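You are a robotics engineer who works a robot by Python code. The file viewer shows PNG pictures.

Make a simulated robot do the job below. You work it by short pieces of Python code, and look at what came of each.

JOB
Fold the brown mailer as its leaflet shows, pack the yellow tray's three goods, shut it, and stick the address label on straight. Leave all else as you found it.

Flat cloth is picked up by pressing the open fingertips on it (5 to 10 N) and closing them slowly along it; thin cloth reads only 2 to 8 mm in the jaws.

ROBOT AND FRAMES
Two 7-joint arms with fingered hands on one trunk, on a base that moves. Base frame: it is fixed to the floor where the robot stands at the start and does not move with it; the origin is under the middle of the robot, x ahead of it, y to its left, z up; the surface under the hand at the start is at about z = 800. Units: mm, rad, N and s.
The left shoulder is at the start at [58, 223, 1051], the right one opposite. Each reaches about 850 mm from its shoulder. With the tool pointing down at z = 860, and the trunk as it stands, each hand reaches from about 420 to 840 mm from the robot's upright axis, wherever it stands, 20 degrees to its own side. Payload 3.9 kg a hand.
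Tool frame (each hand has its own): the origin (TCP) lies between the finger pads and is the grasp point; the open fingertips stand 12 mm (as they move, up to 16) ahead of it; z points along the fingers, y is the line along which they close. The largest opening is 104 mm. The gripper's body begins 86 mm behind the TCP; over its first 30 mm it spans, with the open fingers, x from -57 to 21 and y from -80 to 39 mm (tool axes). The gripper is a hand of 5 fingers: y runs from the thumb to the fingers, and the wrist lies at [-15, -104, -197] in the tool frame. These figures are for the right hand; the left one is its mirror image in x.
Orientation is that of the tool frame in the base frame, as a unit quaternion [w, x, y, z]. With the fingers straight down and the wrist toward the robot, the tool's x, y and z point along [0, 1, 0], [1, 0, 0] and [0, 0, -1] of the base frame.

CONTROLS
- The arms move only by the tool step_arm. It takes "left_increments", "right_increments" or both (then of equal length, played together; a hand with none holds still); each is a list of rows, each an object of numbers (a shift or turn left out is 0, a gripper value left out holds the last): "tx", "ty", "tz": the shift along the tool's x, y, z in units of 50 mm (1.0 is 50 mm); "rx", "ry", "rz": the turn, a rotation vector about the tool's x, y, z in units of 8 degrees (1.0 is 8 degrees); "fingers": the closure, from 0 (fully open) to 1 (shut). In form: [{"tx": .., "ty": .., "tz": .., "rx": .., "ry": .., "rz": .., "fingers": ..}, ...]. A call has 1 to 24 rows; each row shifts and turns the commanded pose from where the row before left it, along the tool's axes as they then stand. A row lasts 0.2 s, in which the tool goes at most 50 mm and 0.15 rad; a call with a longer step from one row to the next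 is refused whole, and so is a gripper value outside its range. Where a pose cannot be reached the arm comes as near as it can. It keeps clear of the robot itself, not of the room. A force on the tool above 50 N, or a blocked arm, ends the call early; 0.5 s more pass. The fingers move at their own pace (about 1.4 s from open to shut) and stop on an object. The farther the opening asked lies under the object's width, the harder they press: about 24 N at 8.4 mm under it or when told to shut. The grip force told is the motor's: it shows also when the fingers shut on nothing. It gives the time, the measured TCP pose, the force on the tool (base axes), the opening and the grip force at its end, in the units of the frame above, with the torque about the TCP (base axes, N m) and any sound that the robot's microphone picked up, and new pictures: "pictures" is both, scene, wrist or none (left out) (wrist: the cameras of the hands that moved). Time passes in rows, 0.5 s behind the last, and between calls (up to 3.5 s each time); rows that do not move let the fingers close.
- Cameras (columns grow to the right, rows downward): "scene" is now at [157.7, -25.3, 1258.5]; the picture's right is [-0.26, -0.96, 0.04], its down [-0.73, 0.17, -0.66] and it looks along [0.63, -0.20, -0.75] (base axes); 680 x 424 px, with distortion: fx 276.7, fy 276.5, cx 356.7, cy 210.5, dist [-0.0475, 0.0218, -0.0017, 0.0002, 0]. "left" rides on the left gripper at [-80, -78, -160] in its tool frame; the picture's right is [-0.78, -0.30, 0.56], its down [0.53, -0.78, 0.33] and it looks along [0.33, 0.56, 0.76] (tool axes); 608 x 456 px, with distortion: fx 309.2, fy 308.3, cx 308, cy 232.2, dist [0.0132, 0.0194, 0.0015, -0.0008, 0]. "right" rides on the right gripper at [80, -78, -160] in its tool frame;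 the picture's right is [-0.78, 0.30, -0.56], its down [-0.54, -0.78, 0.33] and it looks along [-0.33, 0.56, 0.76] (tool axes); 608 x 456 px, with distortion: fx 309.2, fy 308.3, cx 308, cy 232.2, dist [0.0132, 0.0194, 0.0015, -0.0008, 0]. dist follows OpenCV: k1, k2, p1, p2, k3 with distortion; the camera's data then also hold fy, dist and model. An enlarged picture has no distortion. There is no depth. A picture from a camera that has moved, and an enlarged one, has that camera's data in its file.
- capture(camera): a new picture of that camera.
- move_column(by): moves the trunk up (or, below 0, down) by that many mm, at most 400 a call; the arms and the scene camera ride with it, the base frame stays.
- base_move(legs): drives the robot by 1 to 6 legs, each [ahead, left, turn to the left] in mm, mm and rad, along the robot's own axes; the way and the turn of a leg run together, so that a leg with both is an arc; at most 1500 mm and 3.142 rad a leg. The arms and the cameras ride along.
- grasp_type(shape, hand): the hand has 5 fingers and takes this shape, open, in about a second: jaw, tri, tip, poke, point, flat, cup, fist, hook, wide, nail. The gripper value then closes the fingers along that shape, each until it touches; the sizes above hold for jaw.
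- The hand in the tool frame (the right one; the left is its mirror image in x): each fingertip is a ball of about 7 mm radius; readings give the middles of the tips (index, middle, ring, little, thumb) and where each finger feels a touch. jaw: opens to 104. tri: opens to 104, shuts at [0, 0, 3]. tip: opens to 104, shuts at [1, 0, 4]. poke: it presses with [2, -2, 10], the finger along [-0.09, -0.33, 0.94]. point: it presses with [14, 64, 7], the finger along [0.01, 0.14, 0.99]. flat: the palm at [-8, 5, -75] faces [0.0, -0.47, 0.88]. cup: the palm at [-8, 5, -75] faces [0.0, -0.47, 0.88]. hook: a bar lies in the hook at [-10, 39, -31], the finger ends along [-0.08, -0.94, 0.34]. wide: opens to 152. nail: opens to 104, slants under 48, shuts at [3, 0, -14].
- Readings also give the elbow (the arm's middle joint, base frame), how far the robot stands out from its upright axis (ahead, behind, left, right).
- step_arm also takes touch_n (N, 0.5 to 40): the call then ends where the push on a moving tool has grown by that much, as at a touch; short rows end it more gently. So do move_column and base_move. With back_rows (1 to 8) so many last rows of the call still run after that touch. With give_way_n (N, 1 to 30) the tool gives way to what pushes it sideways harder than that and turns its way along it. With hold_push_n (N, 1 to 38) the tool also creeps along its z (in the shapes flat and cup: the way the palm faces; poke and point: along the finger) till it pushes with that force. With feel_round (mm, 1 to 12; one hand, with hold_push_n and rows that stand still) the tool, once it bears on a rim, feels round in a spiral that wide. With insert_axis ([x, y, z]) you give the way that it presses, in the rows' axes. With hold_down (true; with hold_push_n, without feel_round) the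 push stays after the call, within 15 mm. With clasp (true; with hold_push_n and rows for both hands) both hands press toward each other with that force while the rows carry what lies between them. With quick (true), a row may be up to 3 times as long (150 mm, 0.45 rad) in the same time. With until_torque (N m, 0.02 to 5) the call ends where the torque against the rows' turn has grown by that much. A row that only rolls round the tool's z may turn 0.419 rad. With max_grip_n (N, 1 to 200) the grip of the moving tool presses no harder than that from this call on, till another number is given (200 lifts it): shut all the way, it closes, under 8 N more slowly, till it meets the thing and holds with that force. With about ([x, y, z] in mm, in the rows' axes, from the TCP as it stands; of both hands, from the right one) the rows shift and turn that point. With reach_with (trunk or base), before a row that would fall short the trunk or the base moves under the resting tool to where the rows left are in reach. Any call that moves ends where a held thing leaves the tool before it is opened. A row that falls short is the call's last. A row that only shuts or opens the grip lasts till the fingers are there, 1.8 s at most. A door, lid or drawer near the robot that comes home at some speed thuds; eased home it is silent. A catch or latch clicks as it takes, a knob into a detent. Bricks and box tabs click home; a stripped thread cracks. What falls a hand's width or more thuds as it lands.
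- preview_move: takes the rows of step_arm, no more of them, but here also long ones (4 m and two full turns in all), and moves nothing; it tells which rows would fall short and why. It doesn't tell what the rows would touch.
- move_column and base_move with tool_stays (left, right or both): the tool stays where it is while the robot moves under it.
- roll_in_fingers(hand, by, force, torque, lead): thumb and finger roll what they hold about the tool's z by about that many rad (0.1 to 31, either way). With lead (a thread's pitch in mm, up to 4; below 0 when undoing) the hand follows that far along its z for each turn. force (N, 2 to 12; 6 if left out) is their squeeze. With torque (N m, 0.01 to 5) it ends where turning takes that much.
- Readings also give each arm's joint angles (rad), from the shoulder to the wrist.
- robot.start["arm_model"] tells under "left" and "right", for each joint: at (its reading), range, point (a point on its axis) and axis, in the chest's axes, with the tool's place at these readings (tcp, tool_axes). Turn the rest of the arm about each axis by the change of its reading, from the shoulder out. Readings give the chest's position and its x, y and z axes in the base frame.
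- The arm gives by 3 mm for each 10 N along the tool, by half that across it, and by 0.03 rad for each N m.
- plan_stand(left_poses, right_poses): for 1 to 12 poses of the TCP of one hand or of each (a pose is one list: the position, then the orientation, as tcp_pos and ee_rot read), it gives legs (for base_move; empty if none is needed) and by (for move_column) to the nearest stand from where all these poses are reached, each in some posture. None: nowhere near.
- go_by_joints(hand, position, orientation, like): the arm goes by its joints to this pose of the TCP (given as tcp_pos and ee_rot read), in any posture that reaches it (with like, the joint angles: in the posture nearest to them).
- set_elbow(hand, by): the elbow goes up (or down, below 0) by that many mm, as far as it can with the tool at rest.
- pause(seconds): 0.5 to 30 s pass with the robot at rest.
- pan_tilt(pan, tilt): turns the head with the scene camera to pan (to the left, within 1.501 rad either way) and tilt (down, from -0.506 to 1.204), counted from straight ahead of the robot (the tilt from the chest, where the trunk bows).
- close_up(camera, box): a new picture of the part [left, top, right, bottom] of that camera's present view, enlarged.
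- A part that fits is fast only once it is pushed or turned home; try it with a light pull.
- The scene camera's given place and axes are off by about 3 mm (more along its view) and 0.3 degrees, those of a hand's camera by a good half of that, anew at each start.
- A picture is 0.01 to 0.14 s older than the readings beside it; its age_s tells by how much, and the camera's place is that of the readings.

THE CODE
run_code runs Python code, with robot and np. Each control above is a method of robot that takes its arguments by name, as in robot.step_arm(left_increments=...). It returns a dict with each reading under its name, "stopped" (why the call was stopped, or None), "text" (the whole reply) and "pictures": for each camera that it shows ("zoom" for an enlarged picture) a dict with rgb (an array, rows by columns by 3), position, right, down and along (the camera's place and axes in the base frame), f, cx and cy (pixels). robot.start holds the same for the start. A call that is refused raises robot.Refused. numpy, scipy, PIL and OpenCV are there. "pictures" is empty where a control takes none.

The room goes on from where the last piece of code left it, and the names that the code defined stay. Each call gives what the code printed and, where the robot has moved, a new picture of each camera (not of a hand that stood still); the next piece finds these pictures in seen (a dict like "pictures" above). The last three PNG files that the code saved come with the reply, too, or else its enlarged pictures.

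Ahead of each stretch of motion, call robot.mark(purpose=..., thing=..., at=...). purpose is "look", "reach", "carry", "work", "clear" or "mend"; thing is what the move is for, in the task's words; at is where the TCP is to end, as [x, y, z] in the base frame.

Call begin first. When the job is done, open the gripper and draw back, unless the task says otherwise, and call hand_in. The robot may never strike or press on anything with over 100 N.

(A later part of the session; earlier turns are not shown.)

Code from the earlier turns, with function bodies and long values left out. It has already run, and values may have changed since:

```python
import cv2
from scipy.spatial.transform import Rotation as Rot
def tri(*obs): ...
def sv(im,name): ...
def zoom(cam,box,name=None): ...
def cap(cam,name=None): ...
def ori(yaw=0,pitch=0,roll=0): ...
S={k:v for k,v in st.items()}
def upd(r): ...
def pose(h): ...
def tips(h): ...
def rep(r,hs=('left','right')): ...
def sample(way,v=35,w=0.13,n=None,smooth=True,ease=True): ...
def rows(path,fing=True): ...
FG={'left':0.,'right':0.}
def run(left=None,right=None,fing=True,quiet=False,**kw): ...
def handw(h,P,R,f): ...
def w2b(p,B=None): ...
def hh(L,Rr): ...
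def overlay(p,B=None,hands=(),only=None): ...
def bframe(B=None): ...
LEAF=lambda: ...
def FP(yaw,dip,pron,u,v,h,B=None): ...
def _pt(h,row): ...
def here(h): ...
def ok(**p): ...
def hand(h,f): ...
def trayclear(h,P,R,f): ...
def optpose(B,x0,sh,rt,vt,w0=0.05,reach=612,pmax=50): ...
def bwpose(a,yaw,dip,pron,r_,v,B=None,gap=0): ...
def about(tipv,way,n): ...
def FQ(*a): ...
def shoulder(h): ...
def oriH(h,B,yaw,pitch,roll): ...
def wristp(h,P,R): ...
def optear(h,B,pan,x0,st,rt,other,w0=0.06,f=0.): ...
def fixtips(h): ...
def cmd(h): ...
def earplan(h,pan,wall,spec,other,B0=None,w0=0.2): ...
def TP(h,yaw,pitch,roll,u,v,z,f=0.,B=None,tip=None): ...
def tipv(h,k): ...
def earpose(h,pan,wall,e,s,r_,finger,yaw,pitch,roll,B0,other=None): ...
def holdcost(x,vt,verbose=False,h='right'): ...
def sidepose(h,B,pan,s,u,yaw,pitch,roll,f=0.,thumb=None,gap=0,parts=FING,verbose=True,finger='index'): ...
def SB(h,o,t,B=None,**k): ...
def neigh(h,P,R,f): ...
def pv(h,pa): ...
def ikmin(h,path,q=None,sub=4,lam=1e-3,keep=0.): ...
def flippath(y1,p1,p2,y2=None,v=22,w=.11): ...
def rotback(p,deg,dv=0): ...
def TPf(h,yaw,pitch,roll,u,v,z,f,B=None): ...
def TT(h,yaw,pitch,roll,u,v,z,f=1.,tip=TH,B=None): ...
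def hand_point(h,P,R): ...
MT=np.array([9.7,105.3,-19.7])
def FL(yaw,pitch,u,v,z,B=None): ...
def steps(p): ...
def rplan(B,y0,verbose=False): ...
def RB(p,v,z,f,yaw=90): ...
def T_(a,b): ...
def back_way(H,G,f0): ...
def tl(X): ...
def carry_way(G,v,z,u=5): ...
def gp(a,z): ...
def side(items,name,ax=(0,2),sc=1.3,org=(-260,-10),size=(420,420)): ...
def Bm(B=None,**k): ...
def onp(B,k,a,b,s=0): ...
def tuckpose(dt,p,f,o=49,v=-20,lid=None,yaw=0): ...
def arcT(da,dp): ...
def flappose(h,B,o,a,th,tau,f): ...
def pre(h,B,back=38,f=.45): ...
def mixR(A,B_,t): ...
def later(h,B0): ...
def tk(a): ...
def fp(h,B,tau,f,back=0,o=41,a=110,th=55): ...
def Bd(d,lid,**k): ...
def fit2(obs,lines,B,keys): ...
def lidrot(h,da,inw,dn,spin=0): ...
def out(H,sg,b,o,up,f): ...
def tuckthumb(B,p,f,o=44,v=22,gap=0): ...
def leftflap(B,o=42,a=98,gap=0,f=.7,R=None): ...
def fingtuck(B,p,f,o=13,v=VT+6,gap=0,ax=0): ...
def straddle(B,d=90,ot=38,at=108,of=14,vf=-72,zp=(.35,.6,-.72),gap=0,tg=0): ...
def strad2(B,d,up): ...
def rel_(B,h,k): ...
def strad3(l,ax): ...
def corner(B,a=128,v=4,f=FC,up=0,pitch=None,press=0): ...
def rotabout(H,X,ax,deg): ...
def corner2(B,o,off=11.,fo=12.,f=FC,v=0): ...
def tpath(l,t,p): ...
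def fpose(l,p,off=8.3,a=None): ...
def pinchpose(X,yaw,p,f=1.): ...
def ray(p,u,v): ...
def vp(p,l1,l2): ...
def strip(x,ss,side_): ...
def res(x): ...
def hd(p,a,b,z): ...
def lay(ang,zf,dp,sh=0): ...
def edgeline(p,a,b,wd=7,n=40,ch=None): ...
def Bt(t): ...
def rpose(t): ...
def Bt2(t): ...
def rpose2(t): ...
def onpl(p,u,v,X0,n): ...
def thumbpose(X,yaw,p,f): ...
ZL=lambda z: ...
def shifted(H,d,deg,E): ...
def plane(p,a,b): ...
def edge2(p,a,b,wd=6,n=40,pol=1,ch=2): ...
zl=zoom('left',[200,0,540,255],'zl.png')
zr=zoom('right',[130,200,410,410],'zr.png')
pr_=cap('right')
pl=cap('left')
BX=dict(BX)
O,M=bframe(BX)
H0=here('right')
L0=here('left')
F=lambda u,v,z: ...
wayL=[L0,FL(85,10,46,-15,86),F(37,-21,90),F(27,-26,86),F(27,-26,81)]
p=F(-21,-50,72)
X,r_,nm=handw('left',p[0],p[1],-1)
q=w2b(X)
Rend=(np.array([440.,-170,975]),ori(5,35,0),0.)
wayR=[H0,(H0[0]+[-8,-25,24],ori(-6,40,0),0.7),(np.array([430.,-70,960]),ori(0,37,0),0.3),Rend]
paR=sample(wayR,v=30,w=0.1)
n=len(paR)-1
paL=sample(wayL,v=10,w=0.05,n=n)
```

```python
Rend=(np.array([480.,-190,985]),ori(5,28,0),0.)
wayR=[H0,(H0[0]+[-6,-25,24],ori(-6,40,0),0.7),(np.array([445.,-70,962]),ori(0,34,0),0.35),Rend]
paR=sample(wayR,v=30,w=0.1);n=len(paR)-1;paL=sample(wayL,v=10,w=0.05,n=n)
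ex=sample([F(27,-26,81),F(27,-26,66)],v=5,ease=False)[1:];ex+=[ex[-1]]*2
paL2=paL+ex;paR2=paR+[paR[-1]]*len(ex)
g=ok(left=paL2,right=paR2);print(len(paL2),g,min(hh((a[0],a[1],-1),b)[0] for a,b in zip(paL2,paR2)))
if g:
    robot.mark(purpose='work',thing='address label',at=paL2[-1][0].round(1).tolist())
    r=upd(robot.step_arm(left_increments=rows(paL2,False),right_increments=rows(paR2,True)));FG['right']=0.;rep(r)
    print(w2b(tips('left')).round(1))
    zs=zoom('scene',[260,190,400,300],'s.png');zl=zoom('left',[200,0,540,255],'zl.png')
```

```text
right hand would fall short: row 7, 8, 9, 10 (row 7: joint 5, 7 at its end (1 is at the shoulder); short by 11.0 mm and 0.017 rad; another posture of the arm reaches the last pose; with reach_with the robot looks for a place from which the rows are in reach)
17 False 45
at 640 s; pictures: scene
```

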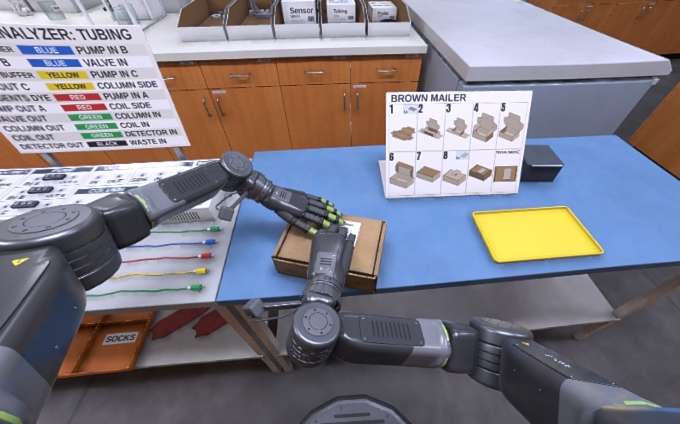

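```python
for P,y,p in [((480,-190,985),10,45),((480,-190,985),25,45),((480,-170,970),0,45),((500,-170,970),10,50),((470,-150,960),20,50),((490,-190,970),30,40)]:
    Rend=(np.array(P,float),ori(y,p,0),0.)
    wayR=[H0,(H0[0]+[-4,-25,24],ori(-5,41,0),0.7),((H0[0]+[0,0,40]+Rend[0])/2,ori((y-8)/2,(p+40)/2,0),0.35),Rend]
    print(P,y,p,ok(right=sample(wayR,v=30,w=0.1)))
```

```text
(480, -190, 985) 10 45 True
(480, -190, 985) 25 45 True
(480, -170, 970) 0 45 True
(500, -170, 970) 10 50 True
(470, -150, 960) 20 50 True
(490, -190, 970) 30 40 True
at 640 s; pictures: scene
```

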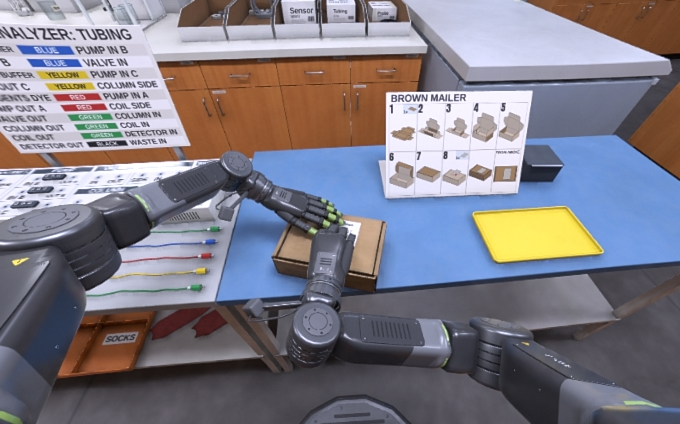

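```python
Rend=(np.array([480.,-190,975]),ori(20,42,0),0.)
wayR=[H0,(H0[0]+[-4,-25,24],ori(-5,41,0),0.7),((H0[0]+[0,0,40]+Rend[0])/2,ori(6,41,0),0.35),Rend]
paR=sample(wayR,v=30,w=0.1);n=len(paR)-1;paL=sample(wayL,v=10,w=0.05,n=n)
paL2=paL+ex;paR2=paR+[paR[-1]]*len(ex)
g=ok(left=paL2,right=paR2);print(len(paL2),g,min(hh((a[0],a[1],-1),b)[0] for a,b in zip(paL2,paR2)))
if g:
    robot.mark(purpose='work',thing='address label',at=paL2[-1][0].round(1).tolist())
    r=upd(robot.step_arm(left_increments=rows(paL2,False),right_increments=rows(paR2,True)));FG['right']=0.;rep(r)
    print(w2b(tips('left')).round(1))
    zs=zoom('scene',[260,190,400,300],'s.png');zl=zoom('left',[200,0,540,255],'zl.png')
```

```text
17 True 45
t 644.9 stopped: None
left [517.5 117.  826.5] F [0.2, 0.8, 13.9] M [-1.26, 0.1, -0.07] w 0.1 q [1.22, 0.49, -1.55, 0.92, 2.43, -1.2, -1.72]
right [ 481.1 -190.8  974.8] F [0.5, -0.4, 0.0] M [0.02, -0.01, -0.02] w 94.7 q [0.71, 1.27, -1.1, 2.26, 2.84, 0.62, -1.59]
  | left_mean force: [0.12, 1.96, 11.99]
  | left_touch: [[-11.1, 95.2, -18.8], [10.1, 105.7, -16.7], [33.6, 95.3, -20.4], -, -]
  | right_mean force: [-0.04, -0.23, -0.04]
  | left joints allow a turn about the tool's z of: [0.698, -1.222]
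  | right joints allow a turn about the tool's z of: [0.349, -4.887]
[[  4.  -17.5  81.1]
 [ 25.9 -28.6  80.8]
 [ 48.8 -18.   80.4]
 [ 68.6   7.6  85.8]
 [-25.9  26.6  87.7]]
at 645 s; pictures: scene, right, left, s.png, zl.png
```

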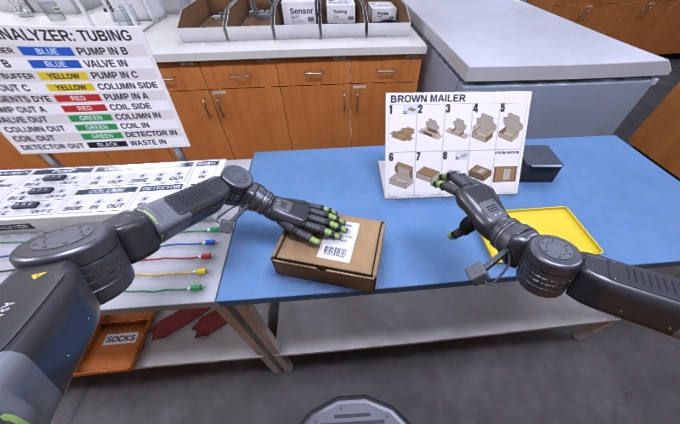

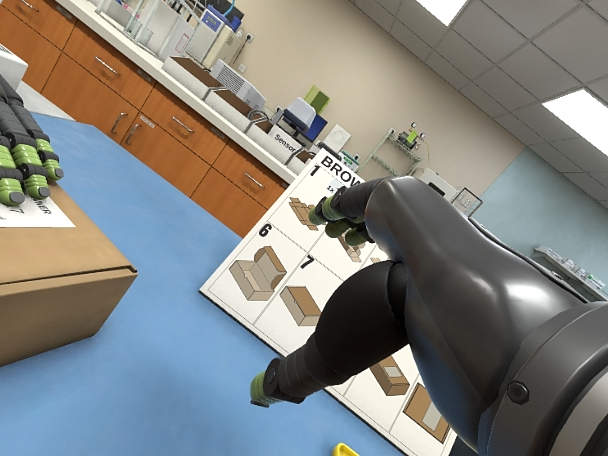

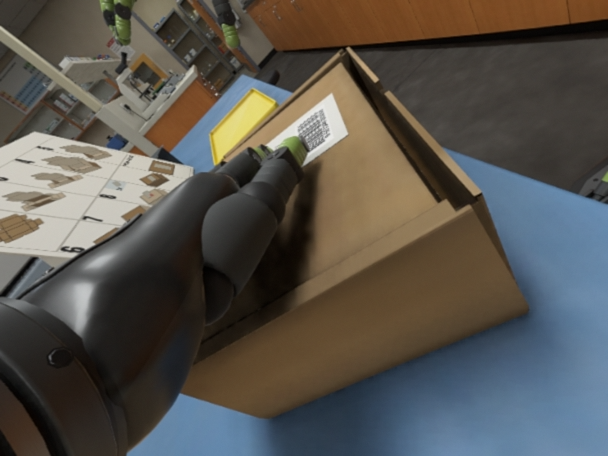

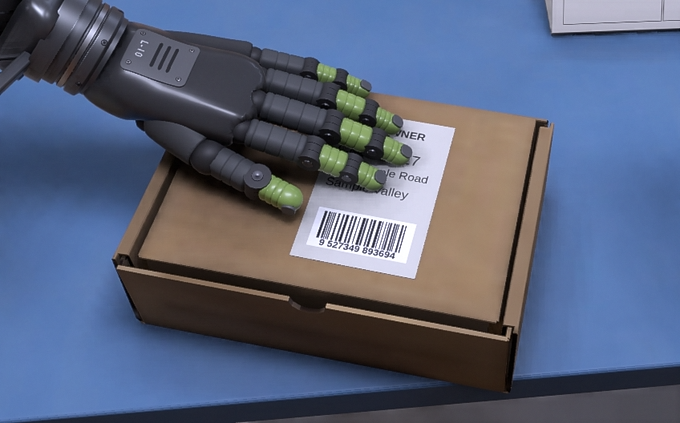

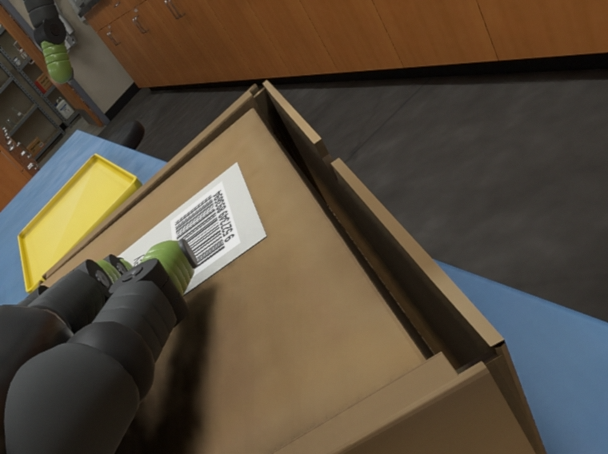

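```python
def dab(H,u,v,z,p=16):
    a=w2b(H[0]+H[1]@MT);G=lambda u,v,z:FL(88,p,u,v,z)
    way=[H,(H[0]+[0,0,82-a[2]],H[1],0),G((a[0]+u)/2,(a[1]+v)/2,89),G(u,v,82)]
    pa=sample(way,v=12,w=0.05,ease=False)+sample([G(u,v,82),G(u,v,z)],v=6.5,ease=False)[1:]
    return pa+[pa[-1]]*2
L0=here('left');print(w2b(L0[0]+L0[1]@MT))
p1=dab(L0,27,-48,66);p2=dab(p1[-1],-20,-48,64,15);pa=p1+p2[1:]
print(len(pa));assert ok(left=pa)
robot.mark(purpose='work',thing='address label',at=pa[-1][0].round(1).tolist())
r=run(left=pa,fing=False)
print(w2b(tips('left')).round(1))
zs=zoom('scene',[260,190,400,300],'s.png');zl=zoom('left',[200,0,540,255],'zl.png')
```

```text
[ 27.03  -26.379  66.033]
21
t 652.6 stopped: None
left [467.2 109.2 823. ] F [-0.4, 2.8, 9.2] M [-1.04, 0.08, -0.05] w 0.1 q [1.22, 0.63, -1.6, 1.27, 2.38, -1.0, -1.6]
right [ 481.3 -190.3  974.8] F [-0.9, 0.8, 0.0] M [0.0, 0.02, 0.0] w 94.7 q [0.71, 1.27, -1.1, 2.27, 2.84, 0.62, -1.6]
  | left_mean force: [0.11, 1.82, 9.57]
  | left_touch: [[-12.1, 95.4, -22.3], [11.8, 107.8, -18.8], [33.3, 98.0, -21.7], -, -]
  | right_mean force: [0.2, -0.13, -0.03]
  | left joints allow a turn about the tool's z of: [1.92, -1.047]
[[-42.8 -40.4  77.4]
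 [-18.7 -50.8  76.9]
 [  2.  -40.1  78.1]
 [ 22.4 -13.2  81. ]
 [-72.3   4.8  83.3]]
at 653 s; pictures: scene, left, s.png, zl.png
```

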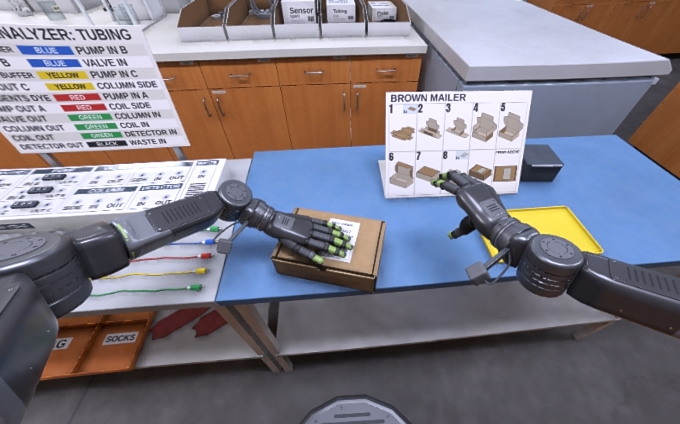

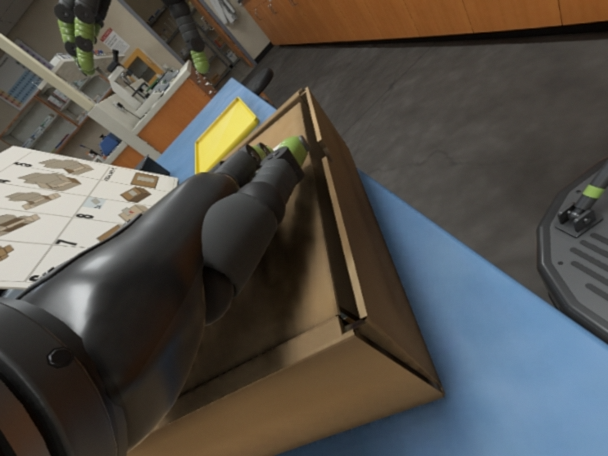

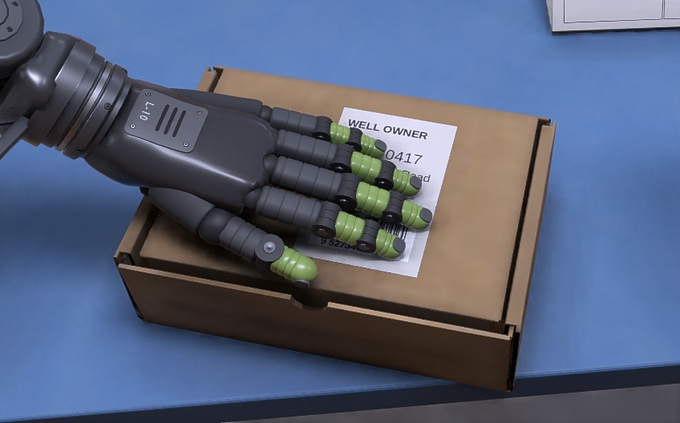

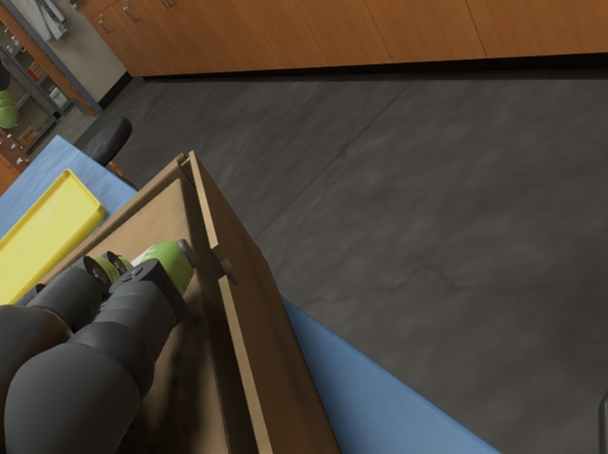

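```python
L0=here('left');La=(L0[0]+[0,0,-3.5],L0[1],0)
p0=[L0,La,La];p1=dab(La,-21,-23,61,15);p2=dab(p1[-1],-21,1,61,15);pa=p0+p1[1:]+p2[1:]
p3=dab(pa[-1],27,1,66)
dr=sample([p3[-1],(p3[-1][0]+[35,0,0],p3[-1][1],0)],v=7)
pb=p3+dr[1:]
print(len(pa),len(pb));assert ok(left=pa) and ok(left=[L0]+pb)
robot.mark(purpose='work',thing='address label',at=pa[-1][0].round(1).tolist())
r=run(left=pa,fing=False);print(w2b(tips('left')).round(1))
if not r['stopped']:
    robot.mark(purpose='work',thing='address label and mailer',at=pb[-1][0].round(1).tolist())
    r=run(left=pb,fing=False);print(w2b(tips('left')).round(1))
zs=zoom('scene',[260,180,400,290],'s.png')
```

```text
25 19
t 661.1 stopped: None
left [480.4 155.1 823. ] F [0.0, 1.0, 12.6] M [-1.28, 0.1, 0.05] w 0.1 q [1.21, 0.68, -1.57, 1.17, 2.41, -1.12, -1.7]
right [ 480.6 -189.   974.4] F [0.1, 0.0, 0.3] M [0.0, -0.03, 0.03] w 94.7 q [0.71, 1.27, -1.1, 2.26, 2.84, 0.62, -1.59]
  | left_mean force: [0.69, 2.68, 11.45]
  | left_touch: [[-12.0, 95.3, -21.0], [11.2, 106.7, -17.6], [32.8, 97.9, -22.0], -, -]
  | right_mean force: [0.11, 0.18, -0.31]
  | left joints allow a turn about the tool's z of: [1.745, -1.047]
[[-41.3   7.7  77.8]
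 [-17.1  -2.8  77.5]
 [  3.4   8.4  78. ]
 [ 23.8  35.   81.5]
 [-71.   52.8  83.4]]
t 665.4 stopped: None
left [558.3 142.7 825.6] F [-3.9, 0.2, 12.1] M [-1.17, -0.14, -0.38] w 96.0 q [1.24, 0.3, -1.51, 0.46, 2.44, -1.44, -1.89]
right [ 480.1 -189.5  974.7] F [0.5, 0.4, 0.2] M [0.01, -0.01, 0.03] w 94.7 q [0.71, 1.27, -1.1, 2.26, 2.84, 0.62, -1.59]
  | left_touch: [[-10.7, 93.9, -20.4], [9.8, 106.3, -15.4], [32.8, 96.1, -19.6], -, -]
  | left joints allow a turn about the tool's z of: [0.0, -1.047]
[[ 36.   17.8  79.9]
 [ 58.6   6.3  78.7]
 [ 79.8  15.9  79.1]
 [101.2  42.   84.8]
 [  6.8  61.5  86.5]]
at 666 s; pictures: scene, left, s.png
```

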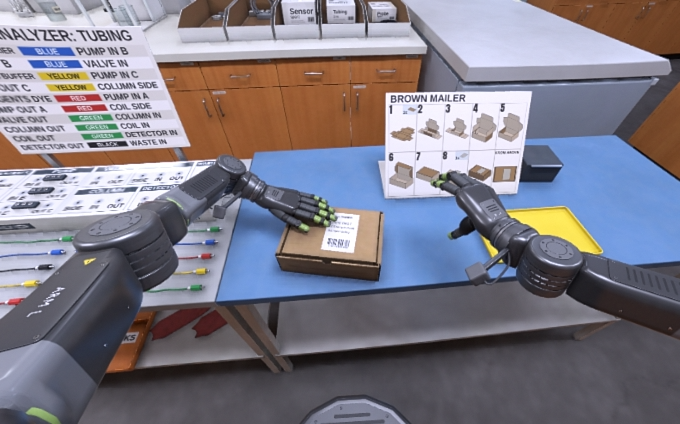

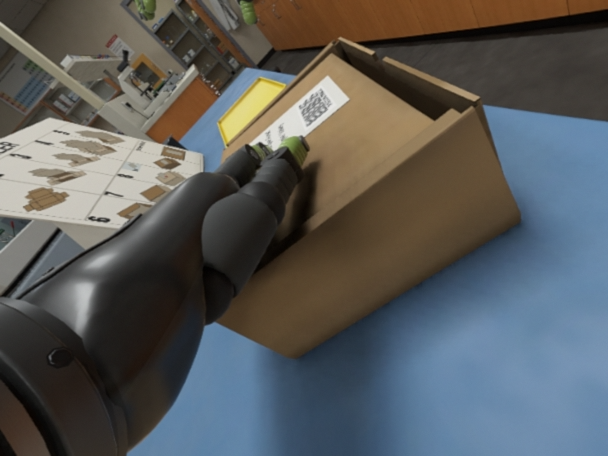

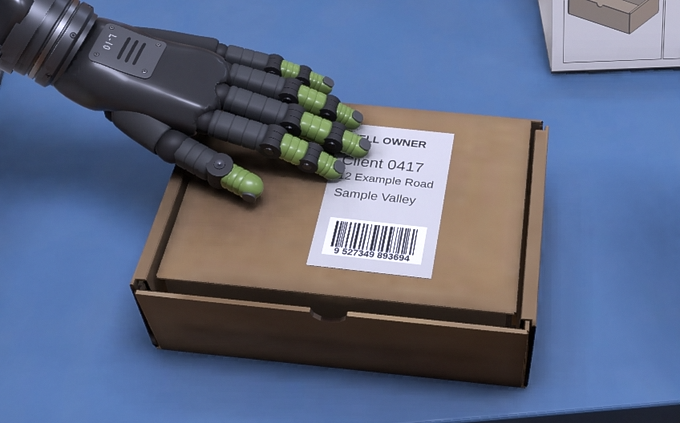

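```python
L0=here('left')
Lend=(L0[0]+[-85,70,135],Rot.from_euler('z',14,degrees=True).as_matrix()@L0[1],0)
pa=sample([L0,(L0[0]+[0,0,22],L0[1],0)],v=9,ease=False)+sample([(L0[0]+[0,0,22],L0[1],0),(L0[0]+[-12,10,65],L0[1],0),Lend],v=28)[1:]
g=ok(left=pa);print(len(pa),g,wristp('left',*Lend[:2]))
if g:
    robot.mark(purpose='clear',thing='brown mailer',at=pa[-1][0].round(1).tolist())
    r=run(left=pa,fing=False)
    zs=zoom('scene',[265,195,395,290],'s.png')
```

```text
11 True [ 486.272  371.281 1114.075]
t 671.3 stopped: None
left [477.3 214.8 954.1] F [0.1, -0.2, -0.5] M [-0.01, 0.01, 0.03] w 96.0 q [1.4, 0.99, -1.5, 1.52, 2.34, -1.06, -1.3]
right [ 481.6 -190.   974.9] F [0.0, -0.3, 0.1] M [0.0, 0.03, 0.01] w 94.7 q [0.71, 1.27, -1.1, 2.27, 2.84, 0.62, -1.6]
  | left joints allow a turn about the tool's z of: [2.094, -0.698]
at 672 s; pictures: scene, left, s.png
```

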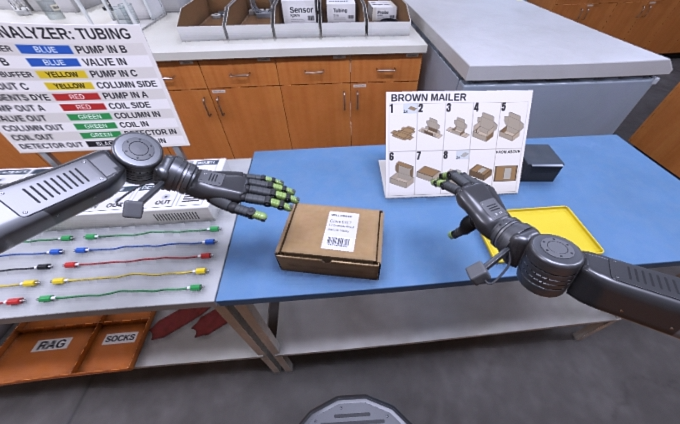

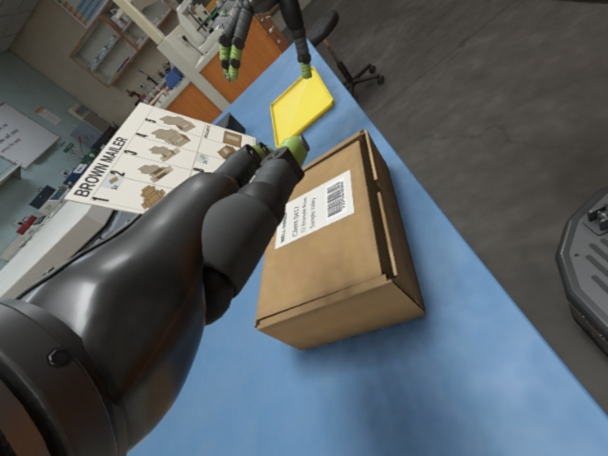

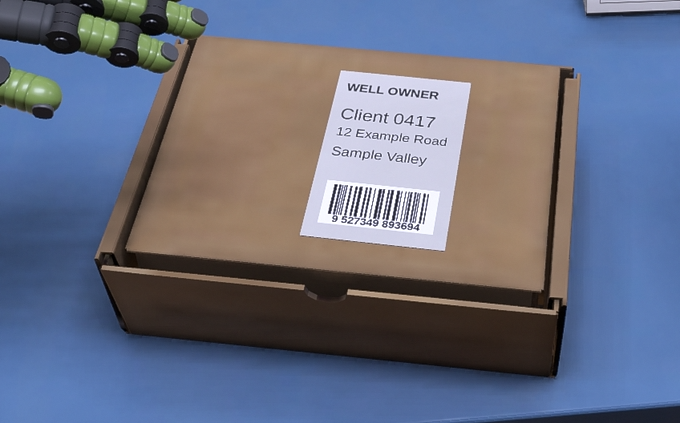

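```python
robot.mark(purpose='look',thing='brown mailer',at=pose('left')[0].round(1).tolist())
r=upd(robot.pause(seconds=3))
zs2=zoom('scene',[265,195,395,290],'s.png');zl=zoom('left',[230,115,450,360],'zl.png');lf=zoom('scene',[465,150,525,190],'lf.png')
print(np.abs(cv2.GaussianBlur(zs2['rgb'].astype(float),(0,0),2)-cv2.GaussianBlur(zs['rgb'].astype(float),(0,0),2))[:,230:].max())
for nm_,a,b,pol in [('label far',(345,71),(465,82),1),('label near',(305,235),(440,249),-1),('label left',(339,76),(302,229),-1),('label right',(469,88),(446,244),1)]:
    best=min((edge2(zs2,a,b,wd=5,pol=s) for s in(1,-1)),key=lambda t:t[2]);print(nm_,round(best[2],2),hd(zs2,best[0],best[1],ZL(75)))
for nm_,a,b in [('lid back',(215,38),(550,66)),('lid front',(135,252),(535,290))]:
    A,B_,e=edgeline(zs2,a,b,wd=4);print(nm_,round(e,2),hd(zs2,A,B_,ZL(75)))
```

```text
3.7947891582073368
label far 0.08 (array([84.3, 23.5, 75. ]), array([ 89.6, -46.2,  75. ]), np.float64(4.3))
label near 0.12 (array([-31.3,  13.6,  75. ]), array([-26. , -56.3,  75. ]), np.float64(4.3))
label left 0.04 (array([79.3, 25.9, 75. ]), array([-27.8,  17. ,  75. ]), np.float64(-85.3))
label right 0.06 (array([ 85.4, -49.8,  75. ]), array([-21.8, -58.2,  75. ]), np.float64(-85.5))
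lid back 0.08 (array([ 95.2, 106.1,  75. ]), array([112.9, -92. ,  75. ]), np.float64(5.1))
lid front 0.47 (array([-58.1,  95.4,  75. ]), array([ -39.9, -107.5,   75. ]), np.float64(5.1))
at 676 s; pictures: scene, s.png, zl.png, lf.png
```

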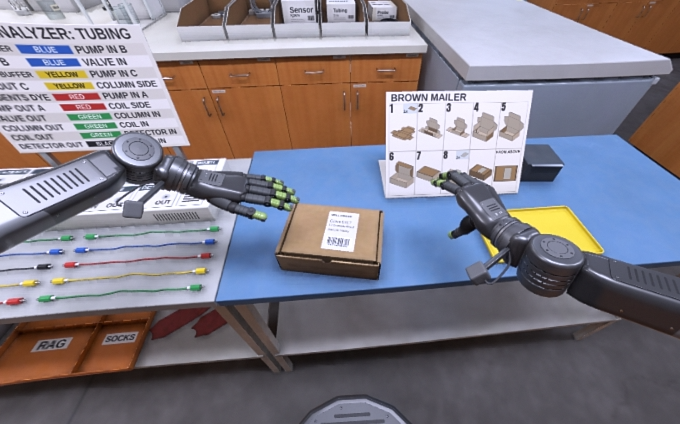

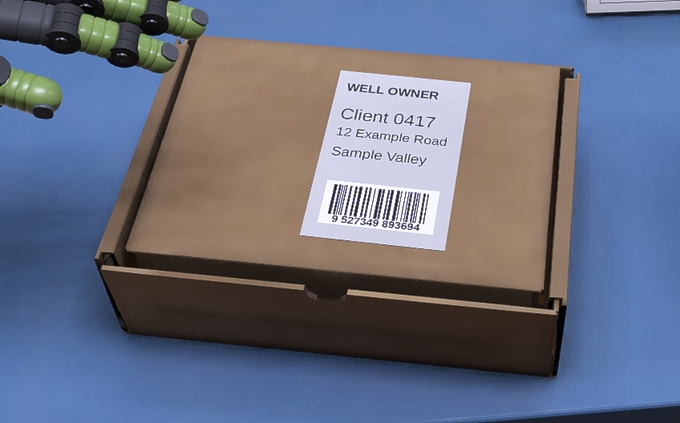

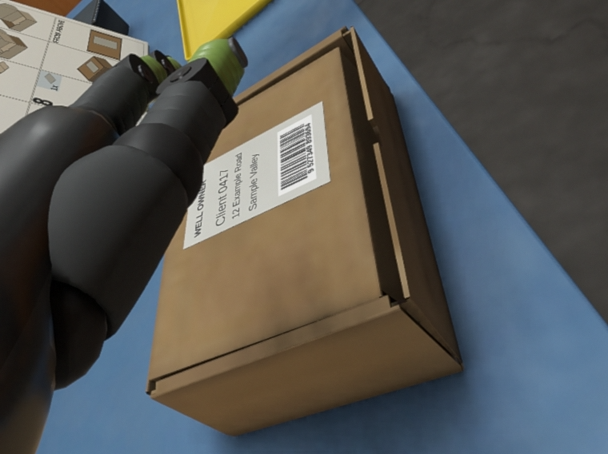

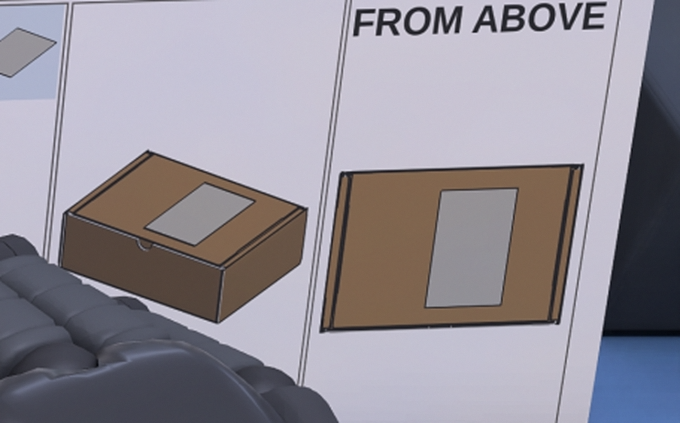

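```python
for nm_,a,b in [('lid front-left',(388,294),(123,250)),('lid front-right',(342,47),(546,291)),('label near-left',(330,181),(300,235)),('label near-right',(322,102),(445,250)),('label far-left',(183,249),(341,70)),('front wall top-left',(410,297),(102,266)),('front wall top-right',(355,29),(557,311))]:
    X,e=tri((zl,*a),(zs2,*b));print(nm_,X.round(1),round(e,1))
st=robot.start['pictures']['scene'];now=cap('scene')
sv(np.vstack([np.asarray(st['rgb']),np.asarray(now['rgb'])]).astype(np.uint8),'o.png')
zt=zoom('left',[240,40,370,150],'zl.png')
print(S['left_shape'],S['right_shape'],S['left_grip_width'],S['right_grip_width'])
```

```text
lid front-left [453.8 169.2 877. ] 1.4
lid front-right [422.8 -43.3 872.1] 1.6
label near-left [461.2  79.8 876. ] 0.1
label near-right [448.9   5.8 875.1] 0.3
label far-left [571.7  60.4 879.8] 0.3
front wall top-left [444.1 177.9 878.7] 0.9
front wall top-right [408.9 -47.1 875.4] 1.7
flat jaw 96.0 94.7
at 678 s; pictures: o.png, zl.png
```

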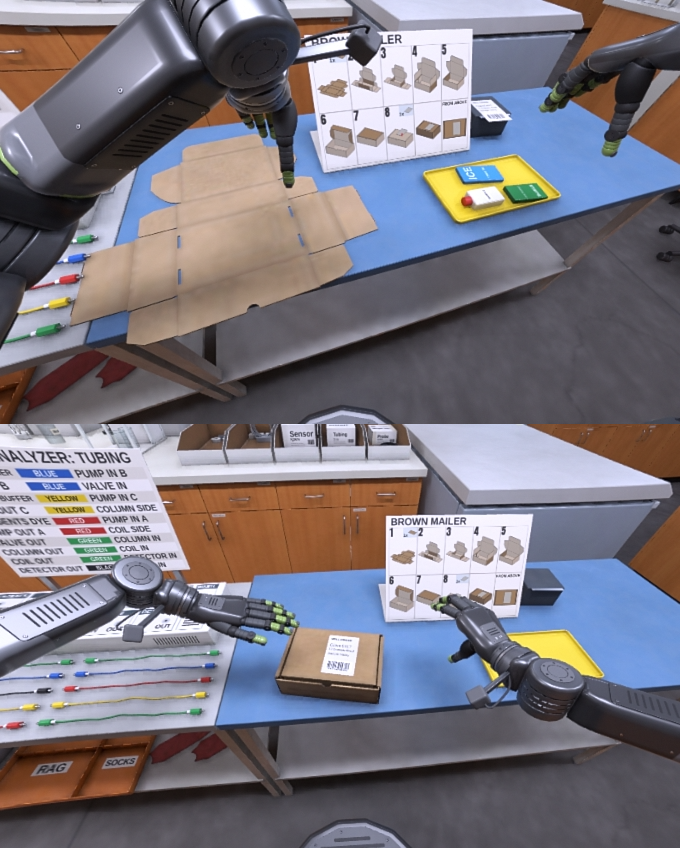

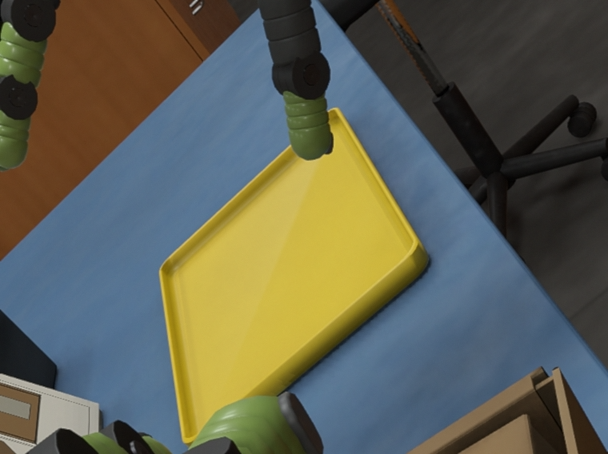

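Request:
hand_in()

```text
Handed in.
```

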